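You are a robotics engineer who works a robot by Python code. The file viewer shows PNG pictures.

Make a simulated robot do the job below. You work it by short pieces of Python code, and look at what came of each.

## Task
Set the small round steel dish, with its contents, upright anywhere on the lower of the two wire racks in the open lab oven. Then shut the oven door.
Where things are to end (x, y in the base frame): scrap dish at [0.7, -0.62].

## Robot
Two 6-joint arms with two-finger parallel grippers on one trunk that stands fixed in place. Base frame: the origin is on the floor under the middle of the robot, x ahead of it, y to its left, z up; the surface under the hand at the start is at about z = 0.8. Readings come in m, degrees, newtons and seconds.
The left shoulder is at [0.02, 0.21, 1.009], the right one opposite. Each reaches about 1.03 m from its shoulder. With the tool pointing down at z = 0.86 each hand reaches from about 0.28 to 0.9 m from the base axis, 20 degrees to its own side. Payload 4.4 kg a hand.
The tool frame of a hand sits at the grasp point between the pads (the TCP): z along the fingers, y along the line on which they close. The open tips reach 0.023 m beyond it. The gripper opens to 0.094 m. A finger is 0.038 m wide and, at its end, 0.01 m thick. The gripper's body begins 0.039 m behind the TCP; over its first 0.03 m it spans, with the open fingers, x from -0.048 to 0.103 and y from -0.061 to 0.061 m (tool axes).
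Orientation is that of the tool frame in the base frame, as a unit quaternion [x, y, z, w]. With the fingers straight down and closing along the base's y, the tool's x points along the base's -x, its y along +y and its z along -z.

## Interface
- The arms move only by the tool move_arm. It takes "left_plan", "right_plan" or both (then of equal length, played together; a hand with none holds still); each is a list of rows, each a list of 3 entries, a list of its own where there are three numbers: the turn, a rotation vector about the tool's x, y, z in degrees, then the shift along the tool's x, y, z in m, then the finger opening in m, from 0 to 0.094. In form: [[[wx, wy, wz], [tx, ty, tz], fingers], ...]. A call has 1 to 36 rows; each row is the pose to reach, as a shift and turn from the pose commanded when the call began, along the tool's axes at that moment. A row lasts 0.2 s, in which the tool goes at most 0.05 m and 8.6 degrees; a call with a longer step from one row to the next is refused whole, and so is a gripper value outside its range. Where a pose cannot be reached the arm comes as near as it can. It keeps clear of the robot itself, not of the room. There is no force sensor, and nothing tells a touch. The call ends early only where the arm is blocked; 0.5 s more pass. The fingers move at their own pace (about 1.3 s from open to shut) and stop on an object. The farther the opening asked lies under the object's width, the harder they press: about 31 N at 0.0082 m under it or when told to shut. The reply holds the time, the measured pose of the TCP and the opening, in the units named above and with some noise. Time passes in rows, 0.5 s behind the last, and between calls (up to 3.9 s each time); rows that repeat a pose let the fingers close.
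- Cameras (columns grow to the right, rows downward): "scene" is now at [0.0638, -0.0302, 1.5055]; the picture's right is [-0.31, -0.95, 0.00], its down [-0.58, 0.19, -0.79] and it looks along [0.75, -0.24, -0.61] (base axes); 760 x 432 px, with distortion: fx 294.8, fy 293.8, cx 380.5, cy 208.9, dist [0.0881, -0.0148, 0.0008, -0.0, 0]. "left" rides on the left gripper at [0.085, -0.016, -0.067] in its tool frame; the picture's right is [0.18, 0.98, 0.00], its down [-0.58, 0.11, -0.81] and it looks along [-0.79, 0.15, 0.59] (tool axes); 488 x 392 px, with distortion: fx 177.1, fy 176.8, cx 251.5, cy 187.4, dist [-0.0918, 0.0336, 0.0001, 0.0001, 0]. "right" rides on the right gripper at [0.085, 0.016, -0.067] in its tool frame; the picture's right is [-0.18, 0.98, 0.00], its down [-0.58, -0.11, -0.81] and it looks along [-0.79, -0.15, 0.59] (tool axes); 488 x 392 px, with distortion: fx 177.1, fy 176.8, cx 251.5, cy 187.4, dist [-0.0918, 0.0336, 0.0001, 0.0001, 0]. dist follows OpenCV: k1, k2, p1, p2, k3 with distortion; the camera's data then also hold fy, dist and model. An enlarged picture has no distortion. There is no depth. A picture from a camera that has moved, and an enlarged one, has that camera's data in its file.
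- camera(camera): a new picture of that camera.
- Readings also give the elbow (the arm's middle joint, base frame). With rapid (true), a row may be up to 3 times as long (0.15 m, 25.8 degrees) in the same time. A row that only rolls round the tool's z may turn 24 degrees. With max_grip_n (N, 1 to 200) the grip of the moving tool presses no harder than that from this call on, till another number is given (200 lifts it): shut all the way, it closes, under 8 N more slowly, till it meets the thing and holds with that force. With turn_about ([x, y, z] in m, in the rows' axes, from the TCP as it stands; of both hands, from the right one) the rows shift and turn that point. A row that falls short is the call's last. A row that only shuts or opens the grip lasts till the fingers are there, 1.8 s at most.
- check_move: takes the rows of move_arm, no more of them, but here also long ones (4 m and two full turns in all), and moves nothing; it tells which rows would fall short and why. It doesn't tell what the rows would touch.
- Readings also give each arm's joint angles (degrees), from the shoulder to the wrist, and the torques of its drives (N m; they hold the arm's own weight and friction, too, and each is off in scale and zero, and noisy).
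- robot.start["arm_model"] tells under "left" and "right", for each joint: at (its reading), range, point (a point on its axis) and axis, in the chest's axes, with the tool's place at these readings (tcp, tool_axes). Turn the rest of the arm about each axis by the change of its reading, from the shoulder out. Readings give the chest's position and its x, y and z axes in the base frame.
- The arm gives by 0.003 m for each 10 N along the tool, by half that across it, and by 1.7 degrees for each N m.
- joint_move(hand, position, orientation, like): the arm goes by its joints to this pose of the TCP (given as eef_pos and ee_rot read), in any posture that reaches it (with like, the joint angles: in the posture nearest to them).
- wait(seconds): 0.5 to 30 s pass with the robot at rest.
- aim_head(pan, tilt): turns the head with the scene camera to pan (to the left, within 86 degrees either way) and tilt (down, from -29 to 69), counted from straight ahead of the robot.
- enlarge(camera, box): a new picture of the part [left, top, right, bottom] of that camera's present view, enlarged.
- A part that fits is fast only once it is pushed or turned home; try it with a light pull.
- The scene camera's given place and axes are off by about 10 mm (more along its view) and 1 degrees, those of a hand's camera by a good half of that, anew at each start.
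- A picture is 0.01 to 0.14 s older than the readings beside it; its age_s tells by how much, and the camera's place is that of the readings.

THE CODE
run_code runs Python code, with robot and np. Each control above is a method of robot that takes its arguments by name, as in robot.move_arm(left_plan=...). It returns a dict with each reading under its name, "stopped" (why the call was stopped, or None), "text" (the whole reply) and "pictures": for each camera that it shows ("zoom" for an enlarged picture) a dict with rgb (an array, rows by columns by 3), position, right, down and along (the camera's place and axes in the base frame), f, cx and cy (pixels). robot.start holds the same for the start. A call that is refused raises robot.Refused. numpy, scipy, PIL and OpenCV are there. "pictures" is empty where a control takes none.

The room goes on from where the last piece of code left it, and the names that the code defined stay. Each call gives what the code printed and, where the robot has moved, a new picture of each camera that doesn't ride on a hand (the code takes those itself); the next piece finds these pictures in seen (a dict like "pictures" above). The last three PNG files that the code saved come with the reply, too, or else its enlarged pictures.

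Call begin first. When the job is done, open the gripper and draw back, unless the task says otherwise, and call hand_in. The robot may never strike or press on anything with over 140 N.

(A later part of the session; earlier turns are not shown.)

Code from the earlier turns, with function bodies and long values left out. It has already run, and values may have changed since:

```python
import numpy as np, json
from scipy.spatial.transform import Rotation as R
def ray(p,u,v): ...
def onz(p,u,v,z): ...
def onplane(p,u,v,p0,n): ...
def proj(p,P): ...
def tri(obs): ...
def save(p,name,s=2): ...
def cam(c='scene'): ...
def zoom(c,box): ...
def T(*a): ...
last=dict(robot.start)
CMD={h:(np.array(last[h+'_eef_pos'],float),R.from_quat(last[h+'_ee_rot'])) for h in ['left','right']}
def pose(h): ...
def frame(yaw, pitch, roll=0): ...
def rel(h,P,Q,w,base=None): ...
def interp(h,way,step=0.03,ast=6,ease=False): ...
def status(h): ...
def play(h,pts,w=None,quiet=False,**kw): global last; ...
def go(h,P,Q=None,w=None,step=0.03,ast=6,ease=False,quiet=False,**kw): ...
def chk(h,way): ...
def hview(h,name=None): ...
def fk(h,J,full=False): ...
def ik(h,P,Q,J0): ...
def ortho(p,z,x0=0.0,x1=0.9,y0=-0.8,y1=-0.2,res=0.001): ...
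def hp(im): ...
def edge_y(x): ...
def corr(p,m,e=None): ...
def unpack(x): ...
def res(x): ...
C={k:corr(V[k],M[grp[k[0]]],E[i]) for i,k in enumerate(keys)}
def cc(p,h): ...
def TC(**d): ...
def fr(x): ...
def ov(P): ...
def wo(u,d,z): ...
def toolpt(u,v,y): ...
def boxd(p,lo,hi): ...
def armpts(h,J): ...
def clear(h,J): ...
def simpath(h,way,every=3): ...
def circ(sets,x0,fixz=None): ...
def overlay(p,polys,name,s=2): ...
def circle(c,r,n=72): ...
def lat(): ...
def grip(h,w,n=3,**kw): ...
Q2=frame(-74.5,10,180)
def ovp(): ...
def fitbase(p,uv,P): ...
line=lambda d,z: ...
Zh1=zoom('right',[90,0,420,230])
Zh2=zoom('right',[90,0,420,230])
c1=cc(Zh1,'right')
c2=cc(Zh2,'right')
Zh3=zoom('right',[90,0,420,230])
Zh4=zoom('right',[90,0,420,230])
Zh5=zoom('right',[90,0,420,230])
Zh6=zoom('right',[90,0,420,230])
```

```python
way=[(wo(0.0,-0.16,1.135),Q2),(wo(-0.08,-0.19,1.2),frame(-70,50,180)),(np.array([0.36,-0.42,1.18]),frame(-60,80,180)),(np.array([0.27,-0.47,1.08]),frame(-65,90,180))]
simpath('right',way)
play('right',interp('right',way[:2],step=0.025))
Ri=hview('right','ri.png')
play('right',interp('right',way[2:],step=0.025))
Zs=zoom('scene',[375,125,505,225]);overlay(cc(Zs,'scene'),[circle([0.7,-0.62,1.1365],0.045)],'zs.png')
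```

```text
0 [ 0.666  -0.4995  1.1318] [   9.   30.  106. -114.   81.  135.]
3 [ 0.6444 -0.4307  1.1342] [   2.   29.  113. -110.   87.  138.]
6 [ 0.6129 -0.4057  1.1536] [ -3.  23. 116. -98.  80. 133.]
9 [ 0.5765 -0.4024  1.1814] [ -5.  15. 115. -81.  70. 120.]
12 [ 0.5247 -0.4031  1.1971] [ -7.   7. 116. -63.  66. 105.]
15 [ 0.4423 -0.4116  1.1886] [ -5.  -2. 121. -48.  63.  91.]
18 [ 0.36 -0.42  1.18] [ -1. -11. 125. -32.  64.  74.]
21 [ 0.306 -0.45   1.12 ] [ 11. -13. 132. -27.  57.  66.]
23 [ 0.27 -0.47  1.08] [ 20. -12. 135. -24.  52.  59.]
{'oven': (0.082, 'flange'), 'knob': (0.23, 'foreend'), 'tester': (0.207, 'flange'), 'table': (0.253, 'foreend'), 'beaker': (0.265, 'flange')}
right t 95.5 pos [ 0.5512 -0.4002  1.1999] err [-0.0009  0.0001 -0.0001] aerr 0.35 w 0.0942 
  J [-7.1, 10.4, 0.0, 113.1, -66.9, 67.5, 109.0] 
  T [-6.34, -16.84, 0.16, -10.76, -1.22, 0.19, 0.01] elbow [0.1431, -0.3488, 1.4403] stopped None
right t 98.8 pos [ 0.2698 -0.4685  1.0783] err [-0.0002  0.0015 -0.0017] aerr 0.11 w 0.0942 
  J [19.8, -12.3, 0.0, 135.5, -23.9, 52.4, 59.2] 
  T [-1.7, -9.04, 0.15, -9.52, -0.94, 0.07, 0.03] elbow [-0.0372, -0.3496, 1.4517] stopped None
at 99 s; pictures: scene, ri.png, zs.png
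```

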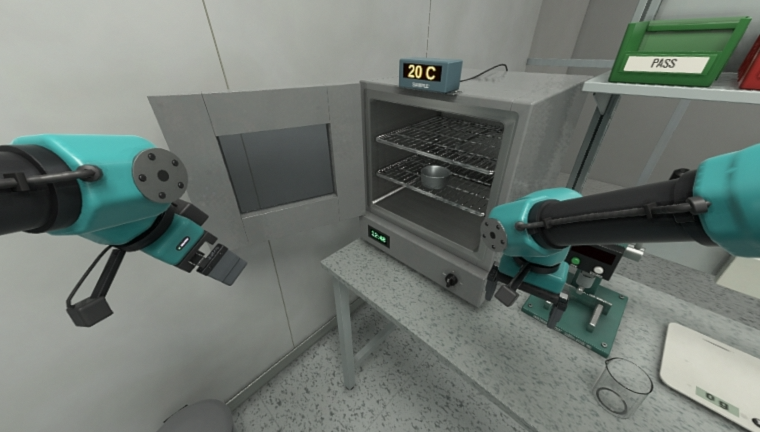

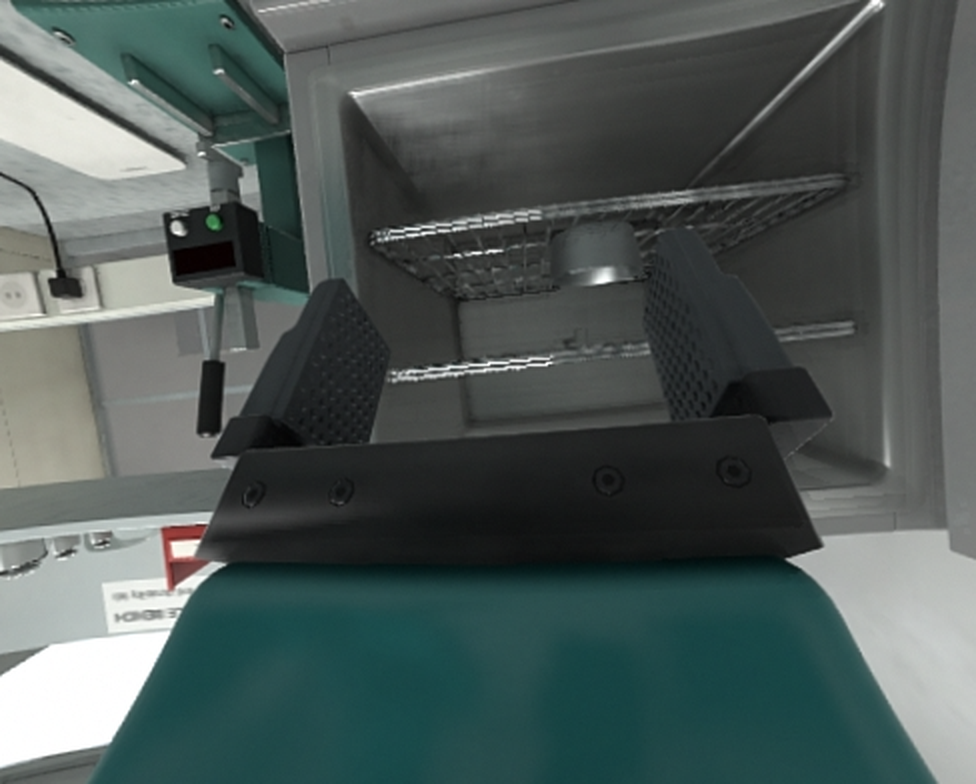

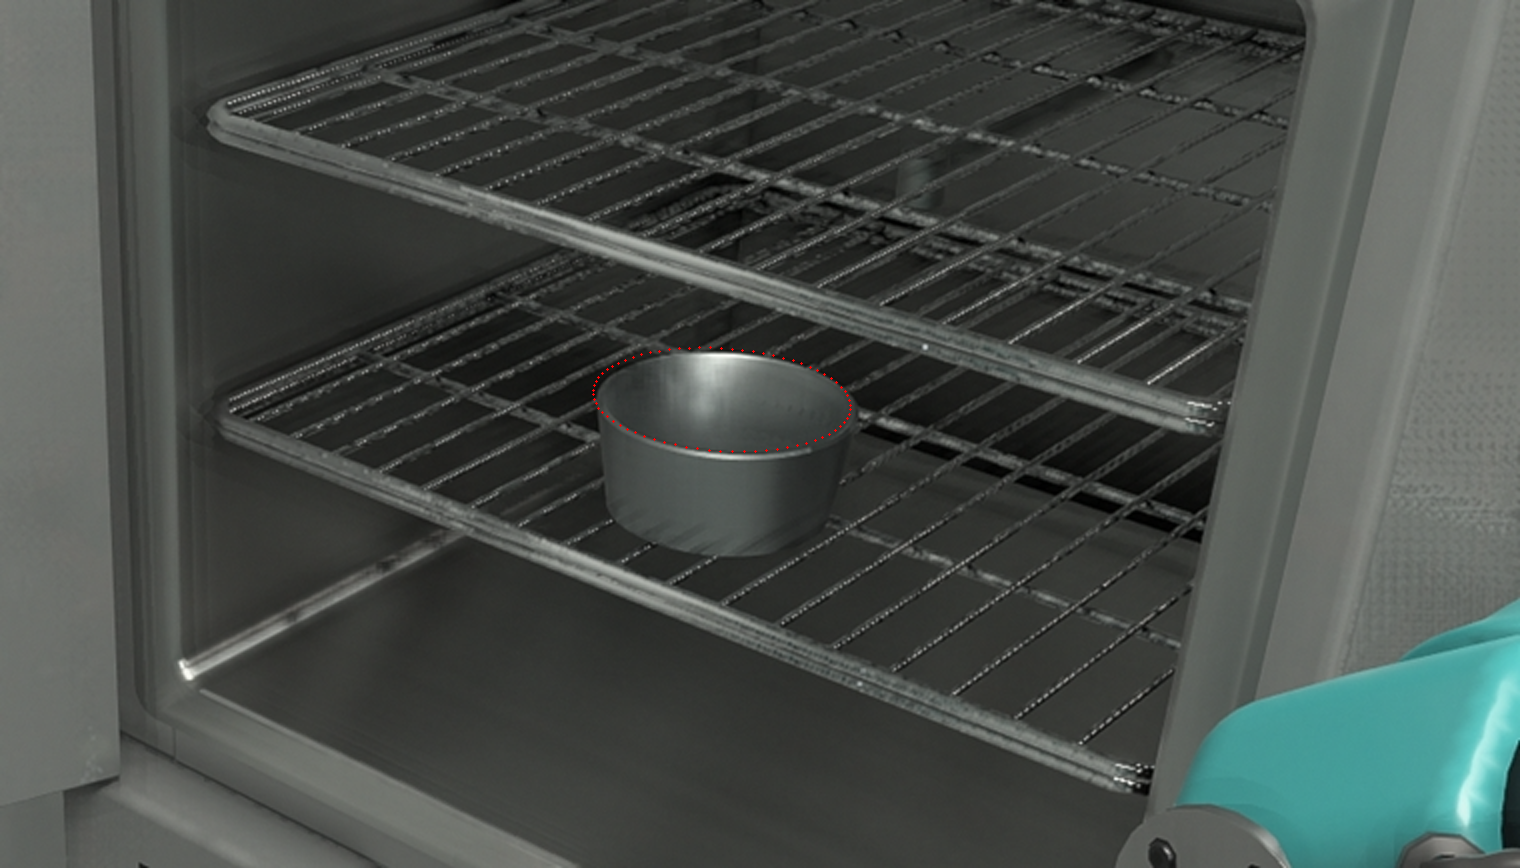

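```python
for k,u,v in [('S0',690,614),('S0',800,556),('S0',300,845),('S3',560,832),('S3',950,815),('R1',775,108)]:
    X=onz(C[k],u/2-.25,v/2-.25,0);print(k,X,ov(X))
# wall seam as a vertical line
A=[];b=[]
for k,u,v in [('S0',661,396),('S0',686,596),('S3',984,558),('S3',949,790),('L1',697,155),('L2',789,110),('L5',715,200),('R5',772,170),('R1',808,72),('S2',445,532)]:
    o,w=ray(C[k],u/2-.25,v/2-.25);n=np.array([-w[1],w[0]]);n/=np.linalg.norm(n);A.append(n);b.append(n@o[:2])
X=np.linalg.lstsq(np.array(A),np.array(b),rcond=None)[0];print('seam',X,ov([*X,0]),np.array(A)@X-b)
JL=last['left_joint angles']
for P,Q in [([0.92,0.17,1.15],frame(-10,0,-90)),([0.97,0.17,1.12],frame(-5,0,-90)),([0.95,0.03,1.12],frame(-40,0,0)),([0.95,0.03,1.12],frame(-40,0,180)),([0.96,0.03,1.05],frame(-30,0,0))]:
    print(Q.as_matrix()[:,0])
    J,e=ik('left',np.array(P),Q,JL);print(P,np.round(J),round(e,4))
```

```text
S0 [ 1.1321 -0.1602  0.    ] [ 0.5431 -0.2663  0.    ]
S0 [ 1.2261 -0.5427  0.    ] [0.5314 0.1273 0.    ]
S0 [0.8748 0.7205 0.    ] [ 0.5304 -1.1838  0.    ]
S3 [0.8733 0.7464 0.    ] [ 0.5359 -1.2091  0.    ]
S3 [ 1.1366 -0.1684  0.    ] [ 0.5452 -0.2573  0.    ]
R1 [ 1.2077 -0.2323  0.    ] [ 0.5967 -0.1767  0.    ]
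seam [ 1.1263 -0.1517] [ 0.5397 -0.2761  0.    ] [ 0.0026  0.0025  0.0018  0.0042 -0.007  -0.0024 -0.002  -0.0057  0.0045
  0.0013]
[0.1736 0.9848 0.    ]
[0.92, 0.17, 1.15] [ -10.   49.    0.   69.    2.  -25. -111.] 0.0
[0.0872 0.9962 0.    ]
[0.97, 0.17, 1.12] [ -10.   59.    0.   53.   14.  -20. -123.] 0.0
[0. 0. 1.]
[0.95, 0.03, 1.12] [ -10.   62.    0.   60.  -61.  -32. -146.] 0.0
[-0. -0. -1.]
[0.95, 0.03, 1.12] [-10.  62.   0.  60. -61. -32.  34.] 0.0
[-0.  0.  1.]
[0.96, 0.03, 1.05] [ -11.   66.    0.   60.  -35.  -30. -169.] 0.0
at 99 s; pictures: none, as the robot has not moved
```

```python
def jmove(h,P,Q,like):
    global last
    J,e=ik(h,np.array(P),Q,like);J0=np.array(last[h+'_joint angles'])
    print('to',np.round(J),round(e,4),[np.round(fk(h,J0+(J-J0)*t)[0],2) for t in [.25,.5,.75]])
    last=robot.joint_move(hand=h,position=list(map(float,P)),orientation=list(map(float,Q.as_quat())),like=list(map(float,J)))
    CMD[h]=(np.array(P,float),Q);status(h)
robot.aim_head(pan=-5,tilt=25)
jmove('left',[0.78,0.2,1.14],frame(-5,0,-90),[-10,49,0,69,2,-25,-111])
La=hview('left','la.png')
go('left',[0.955,0.16,1.14],frame(-5,0,-90),step=0.02)
Lb=hview('left','lb.png')
```

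```text
to [ -11.   34.    0.  101.    9.  -43. -116.] 0.0 [array([0.59, 0.  , 1.2 ]), array([0.67, 0.04, 1.18]), array([0.74, 0.11, 1.16])]
left t 103.1 pos [0.78   0.2014 1.1395] err [ 0.      0.0014 -0.0005] aerr 0.28 w 0.094 
  J [-10.7, 34.0, 0.0, 100.7, 8.7, -43.1, -116.1] 
  T [-10.08, -26.98, 0.45, -10.29, -1.0, -1.1, -0.17] elbow [0.3105, 0.285, 1.371] stopped None
left t 105.4 pos [0.9522 0.1605 1.1413] err [-0.0028  0.0005  0.0013] aerr 0.46 w 0.094 
  J [-10.9, 55.1, 0.0, 57.2, 17.3, -21.1, -125.8] 
  T [-12.87, -36.13, 0.1, -11.38, -1.13, -1.06, -0.07] elbow [0.4174, 0.2198, 1.2542] stopped None
at 105 s; pictures: scene, la.png, lb.png
```

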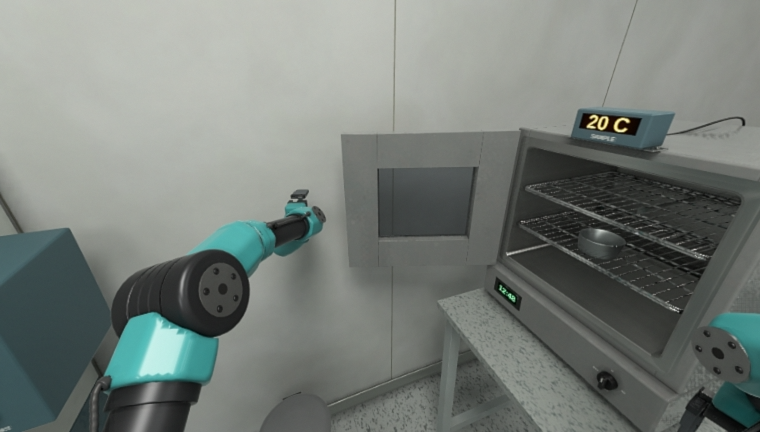

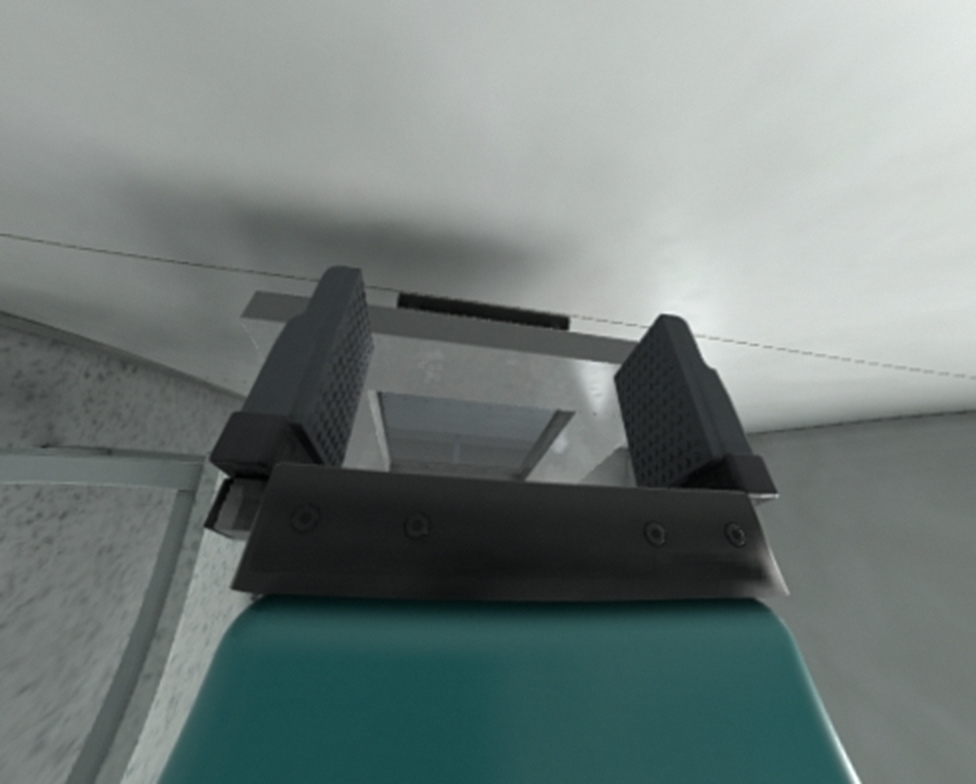

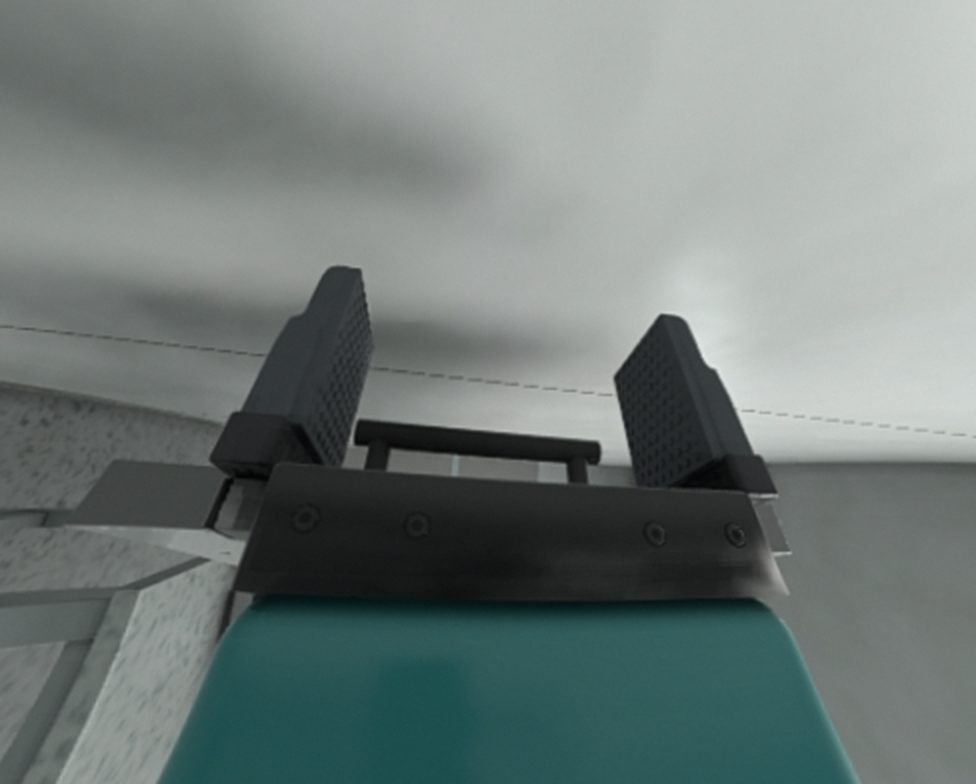

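```python
cLa=cc(La,'left');cLb=cc(Lb,'left');S5=cc(cam(),'scene')
for n,o in [('inner bottom',[(cLa,242,317),(cLb,63,526),(C['L5'],811,195)]),('outer bottom',[(cLa,256,291),(cLb,113,461)]),('handle bottom',[(cLa,399,302),(cLb,357,432)]),('handle top',[(cLa,570,323),(cLb,600,453)])]:
    X,e=T(*o);print(n,X,ov(X),e)
for u,v in [(480,429),(480,451)]: print(onplane(cLb,u/2-.25,v/2-.25,[0,-0.02,0],np.array([0,1.,0])))
Z=zoom('scene',[470,110,560,290]);save(Z,'z.png',2);ZH=Z
```

```text
inner bottom [0.9151 0.0269 0.9362] [ 0.384  -0.5046  0.9362] [0.0014, 0.0018, 0.003]
outer bottom [0.9479 0.0252 0.9344] [ 0.4151 -0.4943  0.9344] [0.0007, 0.0007]
handle bottom [ 0.9955 -0.0193  1.0554] [ 0.449  -0.4387  1.0554] [0.0004, 0.0004]
handle top [ 0.9943 -0.0143  1.2548] [ 0.4492 -0.4438  1.2548] [0.0015, 0.0015]
[ 1.0083 -0.02    1.1512]
[ 0.9894 -0.02    1.1522]
at 105 s; pictures: z.png
```

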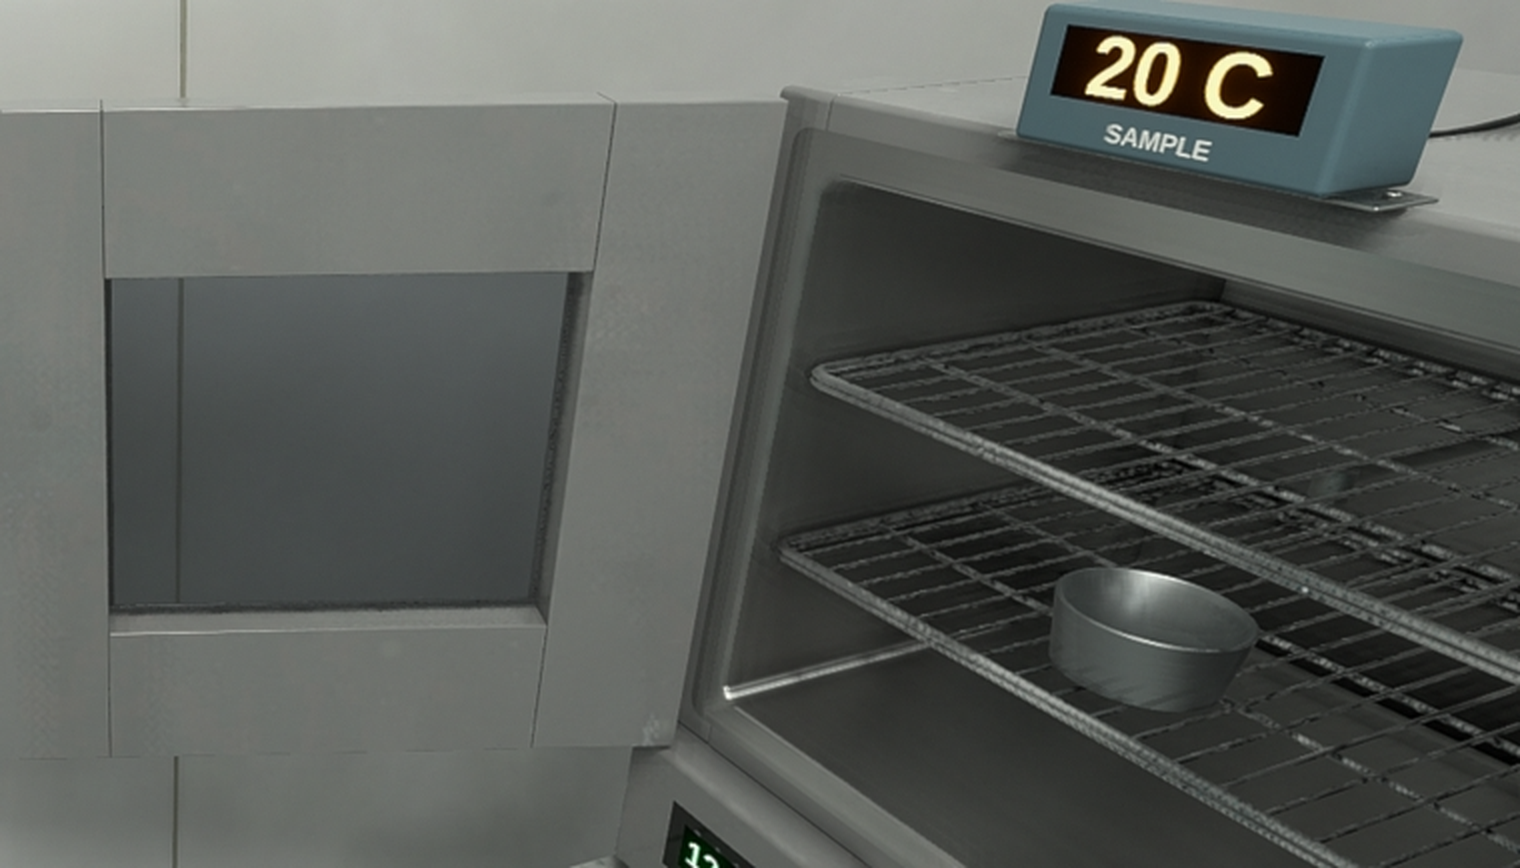

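```python
X,e=TC(S2=(1205,345),R7=(153,412),R8=(207,436),L3=(127,381));print('lever',X,ov(X),e)
X,e=T((cc(ZH,'scene'),783,100),(C['R7'],853,482),(C['R8'],856,545),(C['R6'],946,675));print('hinge-side inner top',ov(X),e)
X,e=T((cc(ZH,'scene'),784,88),(C['R7'],848,477),(C['R6'],927,655),(C['L2'],481,427));print('body top left',ov(X),e)
HNG=wo(0.235,-0.04,0);Co0=np.array([0.949,0.024,0])
def hd(a): a=np.radians(a);return np.array([np.cos(a),np.sin(a),0])
def doorpt(X,phi): return HNG+R.from_euler('z',phi,degrees=True).apply(np.array(X)-HNG)
def hook(phi,psi,s=0.03,gap=0.0,z=1.0):
    a=hd(85.4+phi);Co=doorpt(Co0,phi);zt_=hd(psi);l=hd(psi+90)
    relang=psi-(85.4+phi-180)
    tip=Co+s*zt_ if relang>0 else Co-s*a
    P=tip+gap*l-0.047*l-0.023*zt_;P[2]=z
    return P,frame(psi,0,180)
J=[-10,62,0,60,-61,-32,34]
for phi in range(0,111,10):
    P,Q=hook(phi,-55);J,e=ik('left',P,Q,J);print(phi,P,np.round(J),round(e,4),np.round(fk('left',J,True)[2][3],2))
print(ov(doorpt(Co0,110)))
```

```text
lever [ 0.2351 -0.798   1.26  ] [-0.4918  0.1085  1.26  ] [0.0007, 0.0016, 0.002, 0.0014]
hinge-side inner top [ 0.214  -0.0445  1.3763] [0.0006, 0.001, 0.0008, 0.0005]
body top left [ 0.227  -0.0278  1.3752] [0.0057, 0.0011, 0.0027, 0.0057]
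0 [ 0.9145 -0.0087  1.    ] [ -6.  68.   0.  64. -72. -48.  35.] 0.0 [0.47 0.21 1.15]
10 [ 0.8295 -0.0068  1.    ] [ -8.  58.   0.  88. -60. -52.  19.] 0.0 [0.43 0.23 1.23]
20 [ 0.7455 -0.0197  1.    ] [-11.  51.   0. 105. -50. -57.   7.] 0.0 [0.4  0.23 1.28]
30 [ 0.6651 -0.047   1.    ] [-16.  47.   0. 118. -41. -62.  -2.] 0.0 [0.38 0.21 1.32]
40 [ 0.5907 -0.0877  1.    ] [-24.  46.   0. 127. -31. -68.  -8.] 0.0 [0.35 0.17 1.34]
50 [ 0.5284 -0.1375  1.    ] [-33.  47.   0. 132. -20. -72. -11.] 0.0 [0.33 0.12 1.35]
60 [ 0.4757 -0.1974  1.    ] [-44.  49.   0. 132.  -9. -75. -12.] 0.0 [0.3  0.06 1.36]
70 [ 0.4341 -0.2655  1.    ] [-54.  53.   0. 128.   0. -75. -12.] 0.0 [ 0.26 -0.01  1.35]
80 [ 0.4051 -0.3397  1.    ] [-62.  57.   0. 120.   8. -70. -12.] 0.0 [ 0.22 -0.06  1.34]
90 [ 0.3893 -0.4179  1.    ] [-67.  62.   0. 108.  14. -64. -14.] 0.0 [ 0.19 -0.1   1.32]
100 [ 0.3874 -0.4977  1.    ] [-70.  67.   0.  94.  19. -55. -18.] 0.0 [ 0.18 -0.13  1.29]
110 [ 0.3994 -0.5765  1.    ] [-71.  75.   0.  75.  24. -45. -24.] 0.0 [ 0.17 -0.17  1.24]
[-0.2523 -0.055   0.    ]
at 105 s; pictures: none, as the robot has not moved
```

```python
way=[(np.array([0.10,-0.55,1.14]),frame(-20,80,180))];simpath('right',way)
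play('right',interp('right',way))
go('left',[0.80,0.17,1.08],frame(-8,0,-90))
Ph,Qh=hook(0,-55,s=0.028,gap=0.007)
jmove('left',Ph-0.13*hd(-55),Qh,[-6,58,0,88,-60,-52,19])
Lc=hview('left');
def vline(X,z0,z1): return np.array([[X[0],X[1],z] for z in np.arange(z0,z1,0.005)])
overlay(cc(Lc,'left'),[vline(Co0,0.935,1.375),vline([0.915,0.027],0.935,1.375)],'lc.png')
```

```text
0 [ 0.2488 -0.48    1.0875] [ 23. -15. 136. -24.  52.  50.]
3 [ 0.185 -0.51   1.11 ] [ 34. -22. 136. -21.  52.  19.]
6 [ 0.1212 -0.54    1.1325] [ 50. -26. 132. -11.  51. -21.]
7 [ 0.1  -0.55  1.14] [ 57. -26. 130.  -6.  52. -36.]
{'oven': (0.155, 'wrist'), 'knob': (0.339, 'flange'), 'tester': (0.208, 'flange'), 'table': (0.342, 'upper'), 'beaker': (0.26, 'flange')}
right t 107.3 pos [ 0.0991 -0.5499  1.1407] err [-0.0009  0.0001  0.0007] aerr 0.3 w 0.0942 
  J [56.8, -26.7, 0.0, 129.5, -5.4, 52.5, -36.3] 
  T [0.55, -7.4, 0.07, -10.04, -0.92, -0.15, 0.0] elbow [-0.0759, -0.2214, 1.4673] stopped None
left t 109.0 pos [0.7997 0.1705 1.08  ] err [-0.0003  0.0005  0.    ] aerr 0.17 w 0.094 
  J [-10.3, 41.2, 0.0, 99.4, 3.8, -48.1, -112.3] 
  T [-10.56, -28.98, 0.47, -10.29, -1.06, -1.05, -0.08] elbow [0.3525, 0.2646, 1.3344] stopped None
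to [  1.  56.   0.  86. -71. -56.  26.] 0.0 [array([0.83, 0.16, 1.08]), array([0.85, 0.14, 1.06]), array([0.85, 0.12, 1.04])]
left t 113.0 pos [0.844  0.1029 0.9991] err [-0.0005 -0.0006 -0.0009] aerr 0.12 w 0.094 
  J [1.4, 55.8, 0.0, 86.0, -71.3, -55.7, 25.6] 
  T [-12.88, -35.07, 0.28, -9.89, 0.04, -1.01, -0.1] elbow [0.4282, 0.2977, 1.2218] stopped None
at 113 s; pictures: scene, lc.png
```

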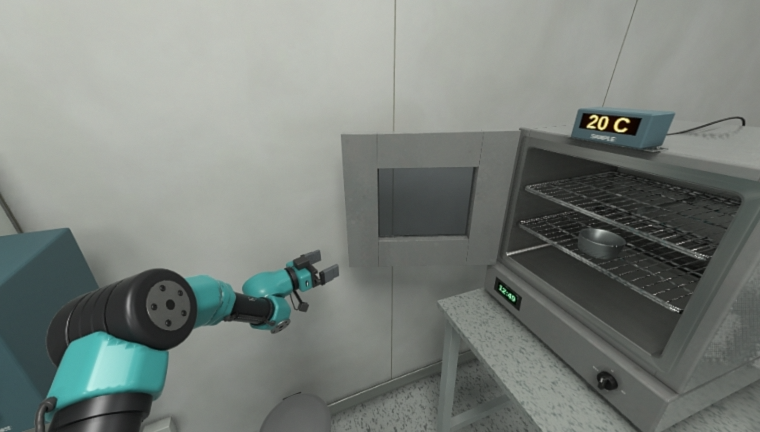

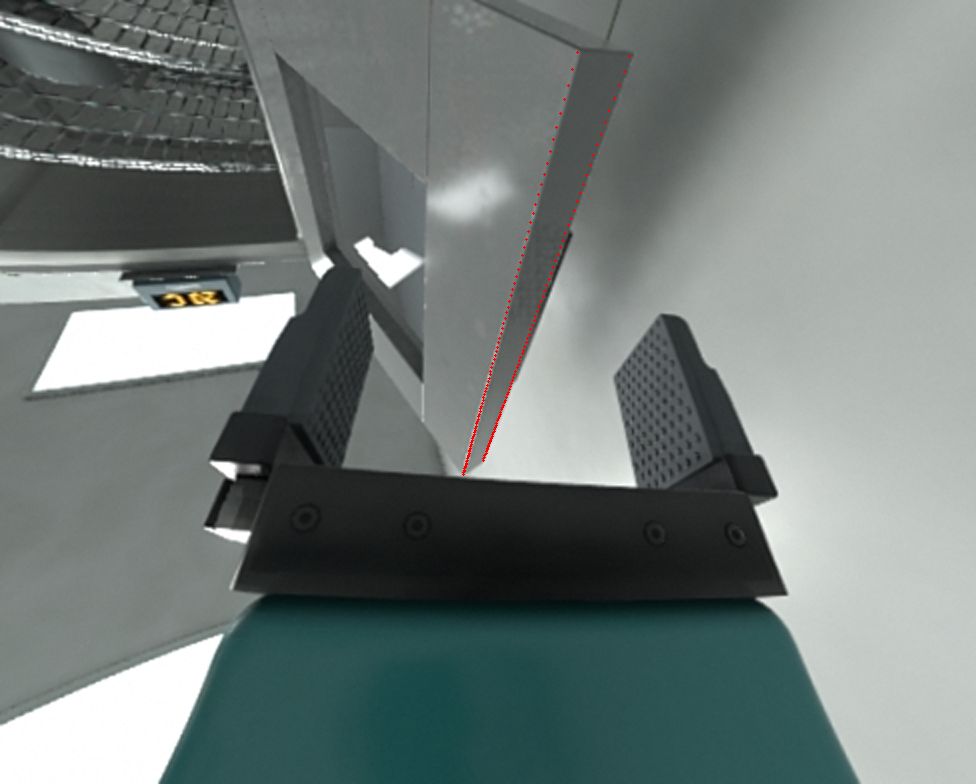

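```python
go('left',Ph-0.045*hd(-55),Qh,step=0.015)
go('left',Ph,Qh,step=0.006)
Ld=hview('left');overlay(cc(Ld,'left'),[vline(Co0,0.935,1.375),vline([0.915,0.027],0.935,1.375)],'ld.png')
Z=zoom('scene',[560,90,690,170]);save(Z,'z.png',1)
Z=zoom('scene',[290,220,400,320]);save(Z,'z2.png',1.5)
```

```text
left t 114.6 pos [0.8925 0.0348 0.9988] err [-0.0008  0.001  -0.0012] aerr 0.2 w 0.094 
  J [-3.5, 63.5, 0.0, 72.6, -71.0, -50.8, 31.1] 
  T [-13.33, -37.67, 0.03, -10.04, 0.0, -1.02, -0.14] elbow [0.455, 0.2438, 1.1799] stopped None
left t 116.6 pos [ 0.9194 -0.0032  1.0003] err [ 0.0003 -0.0002  0.0003] aerr 0.2 w 0.094 
  J [-5.9, 68.6, 0.0, 63.1, -72.5, -47.7, 35.9] 
  T [-13.65, -38.83, 0.25, -10.75, 0.02, -0.93, -0.15] elbow [0.4672, 0.2127, 1.1482] stopped None
at 117 s; pictures: scene, ld.png, z.png, z2.png
```

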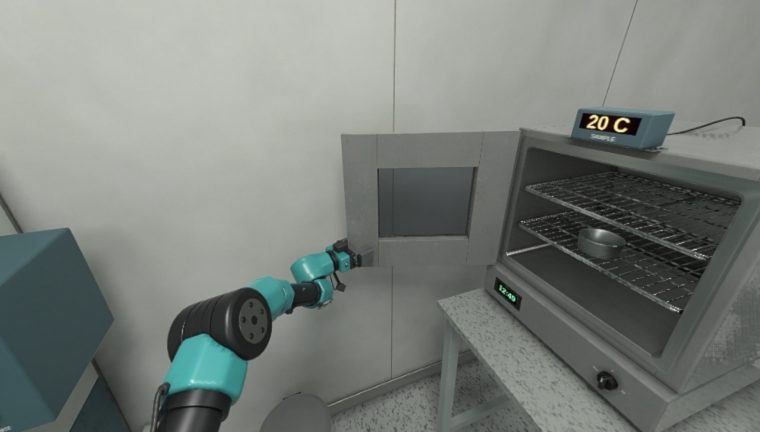

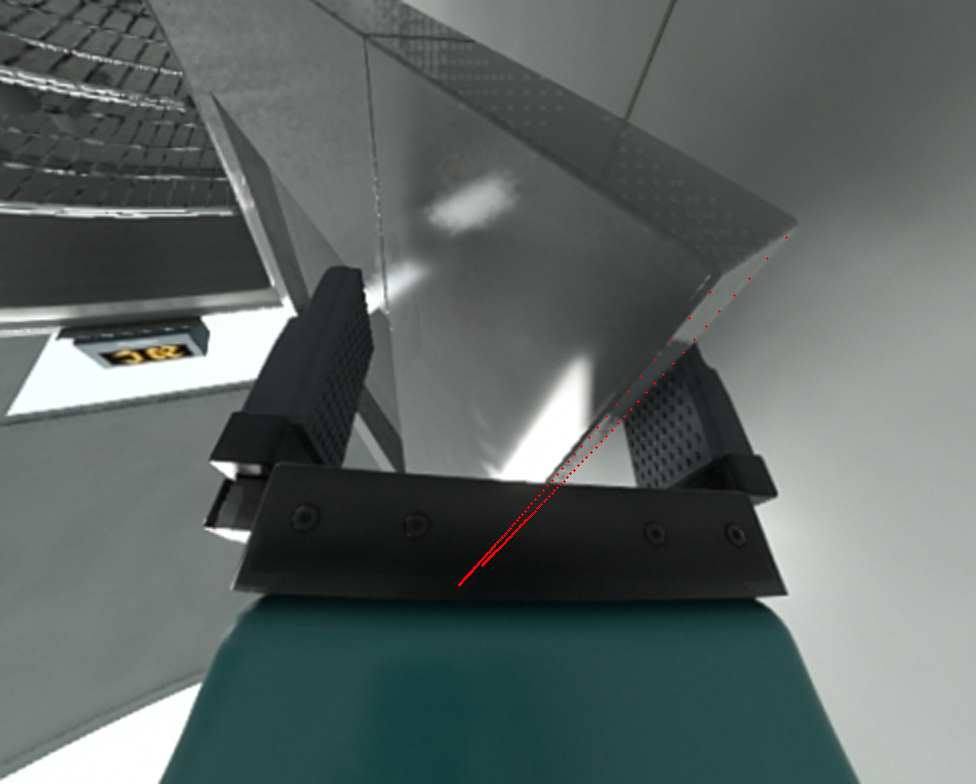

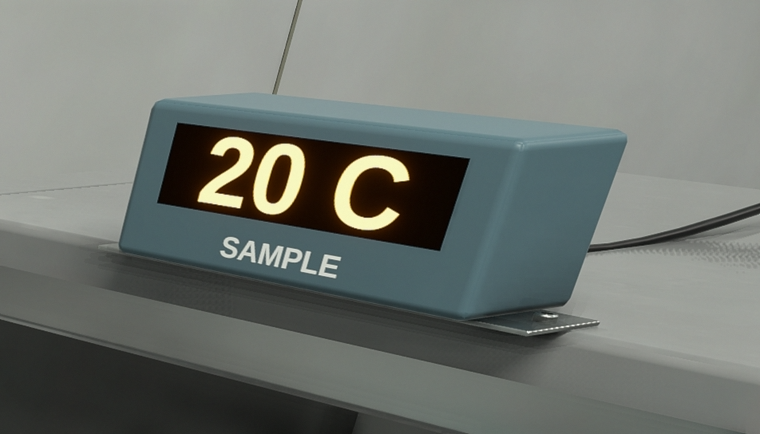

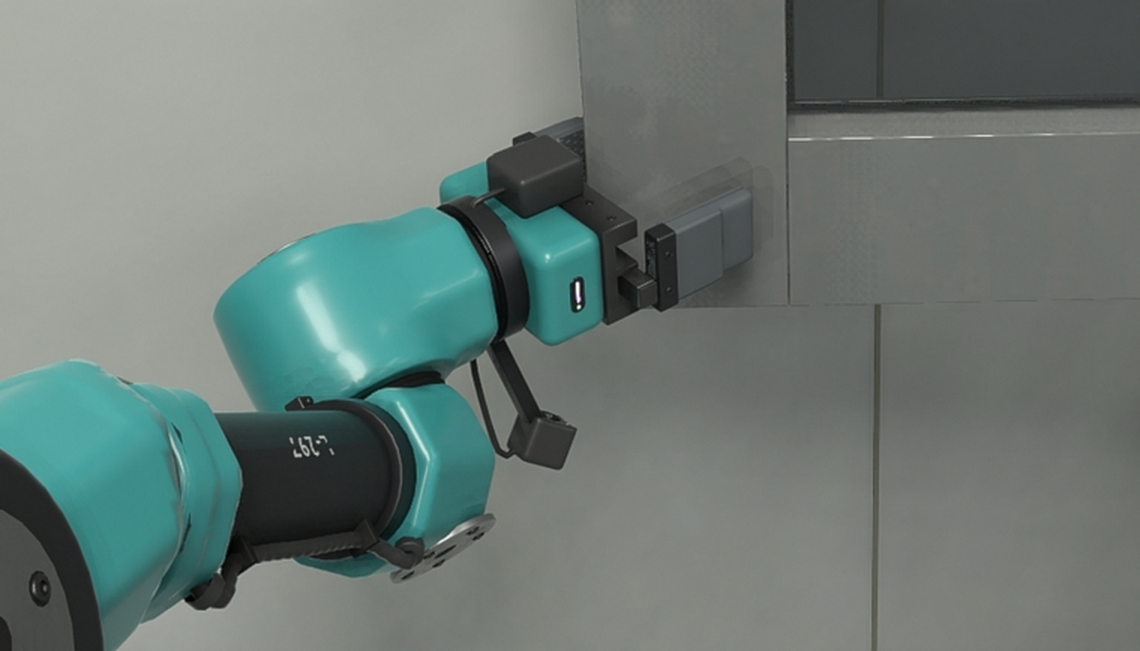

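```python
def arc(p0,p1,dphi=1.0,gap0=0.0,**kw):
    n=int(np.ceil(abs(p1-p0)/dphi*1.3));out=[]
    ts=np.linspace(0,1,n+1)[1:]
    v=np.minimum(1,np.minimum(np.arange(1,n+1),np.arange(n,0,-1))/(0.25*n+1e-9));ts=np.cumsum(v)/v.sum()
    for t in ts:
        ph=p0+(p1-p0)*t;out.append(hook(ph,-55,s=0.028,gap=gap0*max(0,1-(ph-p0)/3),**kw))
    return out
play('left',arc(0,15,1.0,gap0=0.007))
Le=hview('left');overlay(cc(Le,'left'),[vline(doorpt(Co0,15),0.935,1.375),vline(doorpt([0.915,0.027,0],15),0.935,1.375)],'le.png')
```

```text
left t 120.8 pos [ 0.7864 -0.0105  1.0001] err [ 0.0003 -0.0007  0.0001] aerr 0.2 w 0.094 
  J [-9.3, 53.8, 0.0, 97.4, -54.6, -54.7, 12.0] 
  T [-12.14, -32.43, 0.26, -8.93, -0.4, -1.19, -0.16] elbow [0.415, 0.2305, 1.2597] stopped None
at 121 s; pictures: scene, le.png
```

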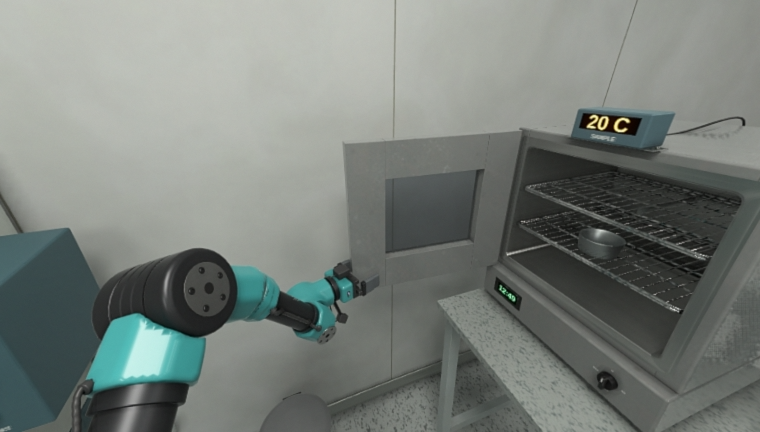

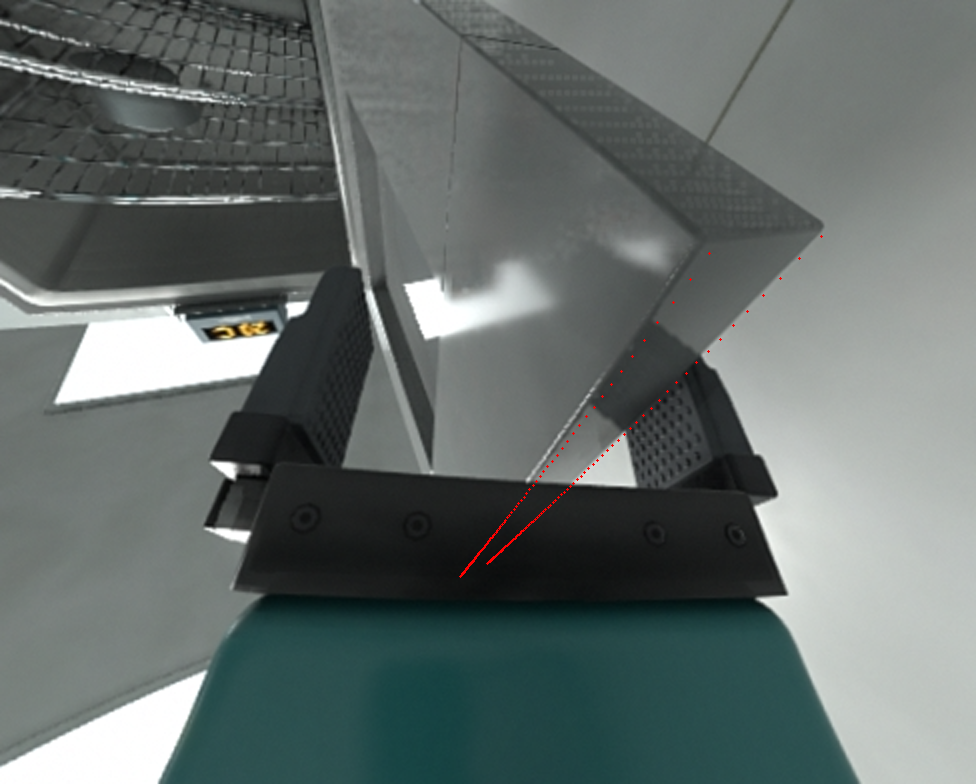

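```python
def dview(phi,name):
    p=hview('left');overlay(cc(p,'left'),[vline(doorpt(Co0,phi),0.935,1.375),vline(doorpt([0.915,0.027,0],phi),0.935,1.375)],name);return p
play('left',arc(15,35,1.2));Lf=dview(35,'lf.png')
play('left',arc(35,55,1.2));Lg=dview(55,'lg.png')
```

```text
left t 125.6 pos [ 0.6244 -0.0636  1.    ] err [-0.0014  0.0006  0.    ] aerr 0.2 w 0.094 
  J [-19.5, 45.8, 0.0, 123.5, -36.0, -65.0, -5.6] 
  T [-9.35, -26.78, 0.37, -6.66, -0.5, -1.27, -0.09] elbow [0.3625, 0.1964, 1.3275] stopped None
left t 130.2 pos [ 0.4999 -0.1641  1.0011] err [0.0007 0.0009 0.0011] aerr 0.31 w 0.094 
  J [-38.4, 47.7, 0.0, 133.0, -14.7, -74.5, -12.2] 
  T [-7.09, -23.79, 0.43, -5.64, -0.46, -1.19, -0.09] elbow [0.3125, 0.0886, 1.3544] stopped None
at 130 s; pictures: scene, lf.png, lg.png
```

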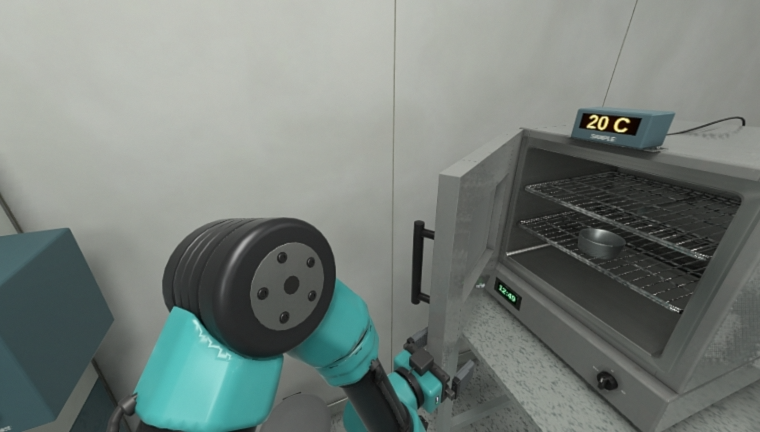

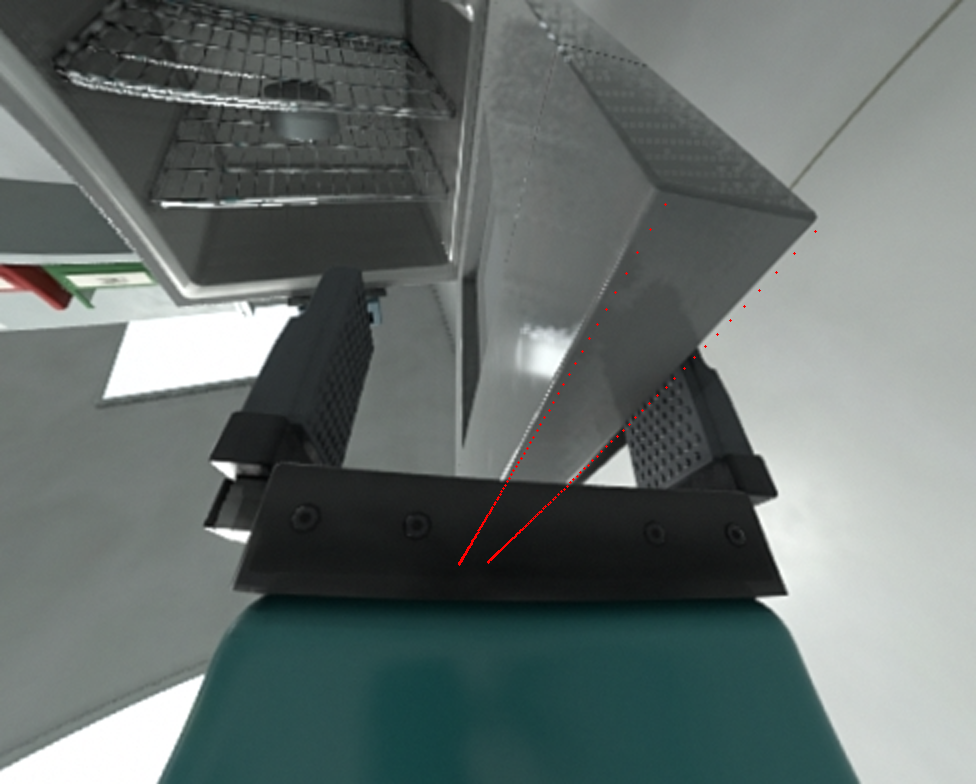

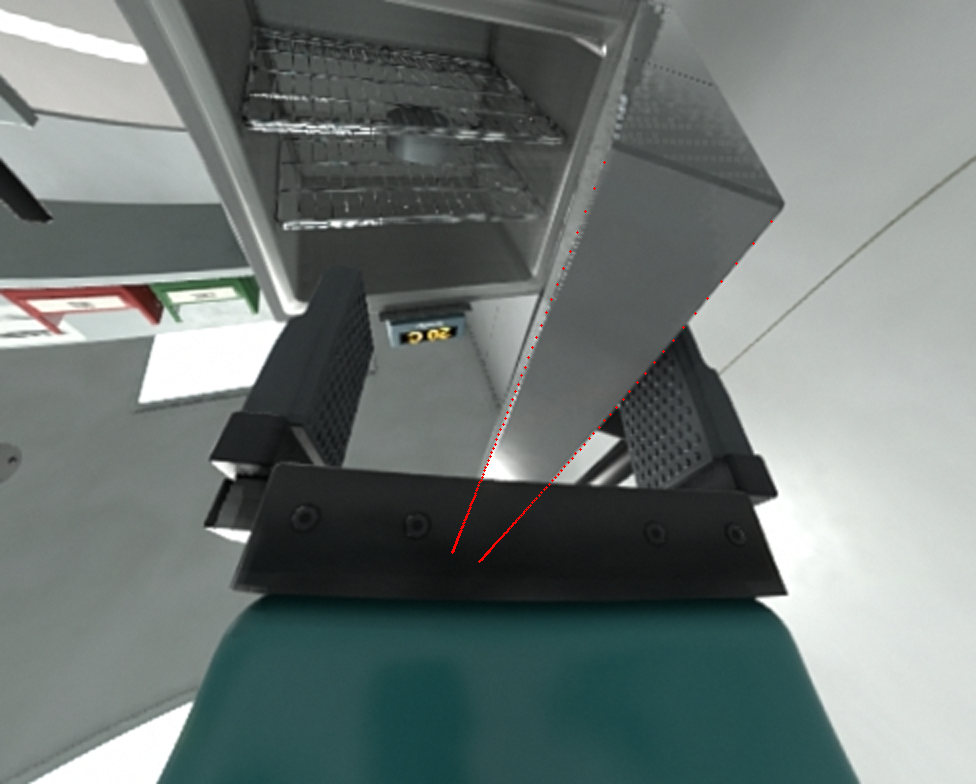

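```python
robot.aim_head(pan=-38,tilt=32)
play('left',arc(55,72,1.2))
play('left',arc(72,86,1.2));Lh=dview(86,'lh.png')
Rj=hview('right','rj.png')
```

```text
left t 135.7 pos [ 0.4255 -0.2781  1.0008] err [0.0001 0.001  0.0008] aerr 0.18 w 0.094 
  J [-55.7, 53.5, 0.0, 127.0, 2.5, -74.3, -12.0] 
  T [-5.95, -26.4, 0.62, -6.24, -0.51, -1.13, -0.09] elbow [0.2463, -0.0167, 1.3529] stopped None
left t 139.2 pos [ 0.392  -0.3856  0.9993] err [ 0.      0.0004 -0.0007] aerr 0.2 w 0.094 
  J [-65.2, 59.7, 0.0, 113.4, 12.5, -67.0, -13.6] 
  T [-4.59, -29.08, 0.06, -7.5, -0.55, -1.11, -0.11] elbow [0.1966, -0.0833, 1.3302] stopped None
at 139 s; pictures: scene, lh.png, rj.png
```

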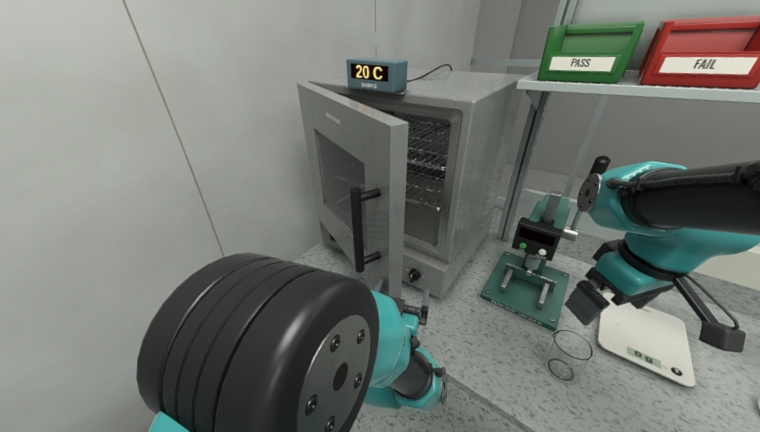

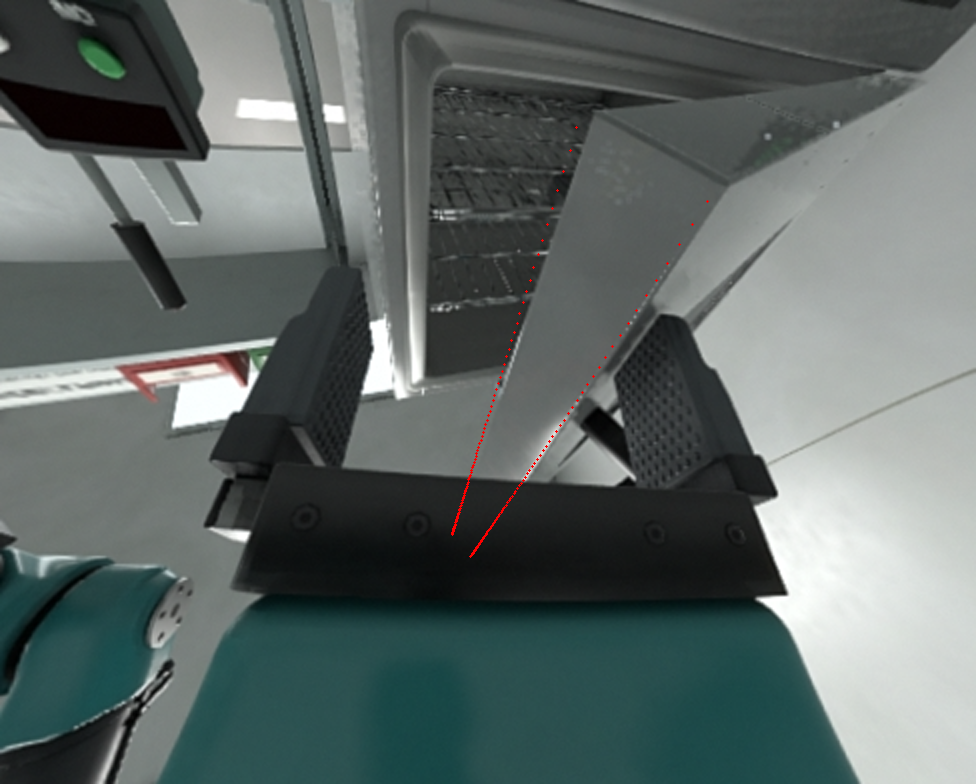

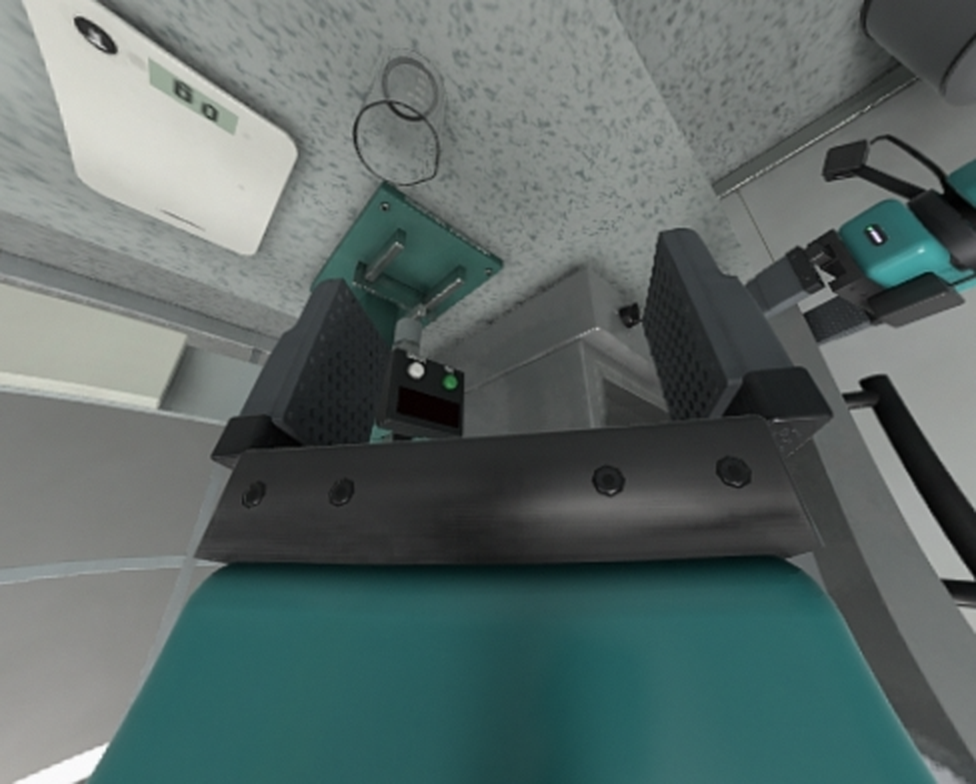

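```python
def push(phi,gap=0.0,z=1.005,psi=-62,ins=0.05):
    a=hd(85.4+phi);b=hd(85.4+phi-90);tip=doorpt(Co0,phi)-ins*a+gap*b
    P=tip-0.023*hd(psi);P[2]=z;return P,frame(psi,0,180)
way=[(CMD['left'][0]-0.055*hd(-55),None),push(86,0.035),push(86,0.015)]+[push(p) for p in range(90,112,4)]
simpath('left',way,4)
go('left',way[0][0],step=0.01,ease=True)
grip('left',0.0,n=2,max_grip_n=30)
play('left',interp('left',way[1:3],step=0.01))
Li=dview(86,'li.png')
```

```text
0 [ 0.3762 -0.3635  1.    ] [-66.  58. 118.  13. -70. -13.]
4 [ 0.435  -0.33    1.0037] [-56.  56. 120.  -3. -68. -10.]
8 [ 0.4502 -0.3911  1.005 ] [-58.  60. 109.  -3. -62.  -9.]
12 [ 0.4475 -0.4521  1.005 ] [-61.  64.  99.   0. -56. -10.]
16 [ 0.4534 -0.5129  1.005 ] [-63.  69.  87.   3. -49. -11.]
18 [ 0.4595 -0.5428  1.005 ] [-64.  72.  80.   4. -45. -12.]
{'oven': (0.095, 'flange'), 'knob': (0.113, 'flange'), 'tester': (0.203, 'flange'), 'table': (0.145, 'wrist'), 'beaker': (0.185, 'foreend')}
left t 141.7 pos [ 0.3605 -0.3411  0.9998] err [ 0.     -0.0001 -0.0002] aerr 0.25 w 0.094 
  J [-66.5, 56.7, 0.0, 122.6, 13.4, -73.1, -12.2] 
  T [-3.91, -27.29, 0.35, -6.65, -0.58, -1.2, -0.09] elbow [0.1858, -0.0721, 1.3482] stopped None
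left t 143.5 pos [ 0.3606 -0.3411  0.9998] err [ 0.0001 -0.0001 -0.0002] aerr 0.18 w 0.0 
  J [-66.5, 56.7, 0.0, 122.6, 13.4, -73.1, -12.2] 
  T [-3.78, -27.35, 0.59, -6.42, -0.44, -1.2, -0.08] elbow [0.1861, -0.0672, 1.3484] stopped None
left t 146.8 pos [ 0.456  -0.346   1.0057] err [-0.0009  0.0001  0.0007] aerr 0.23 w 0.0 
  J [-54.5, 56.9, 0.0, 115.6, -6.1, -65.0, -9.2] 
  T [-6.11, -28.58, 0.48, -7.34, -0.59, -1.08, -0.06] elbow [0.26, -0.0306, 1.3339] stopped None
at 147 s; pictures: scene, li.png
```

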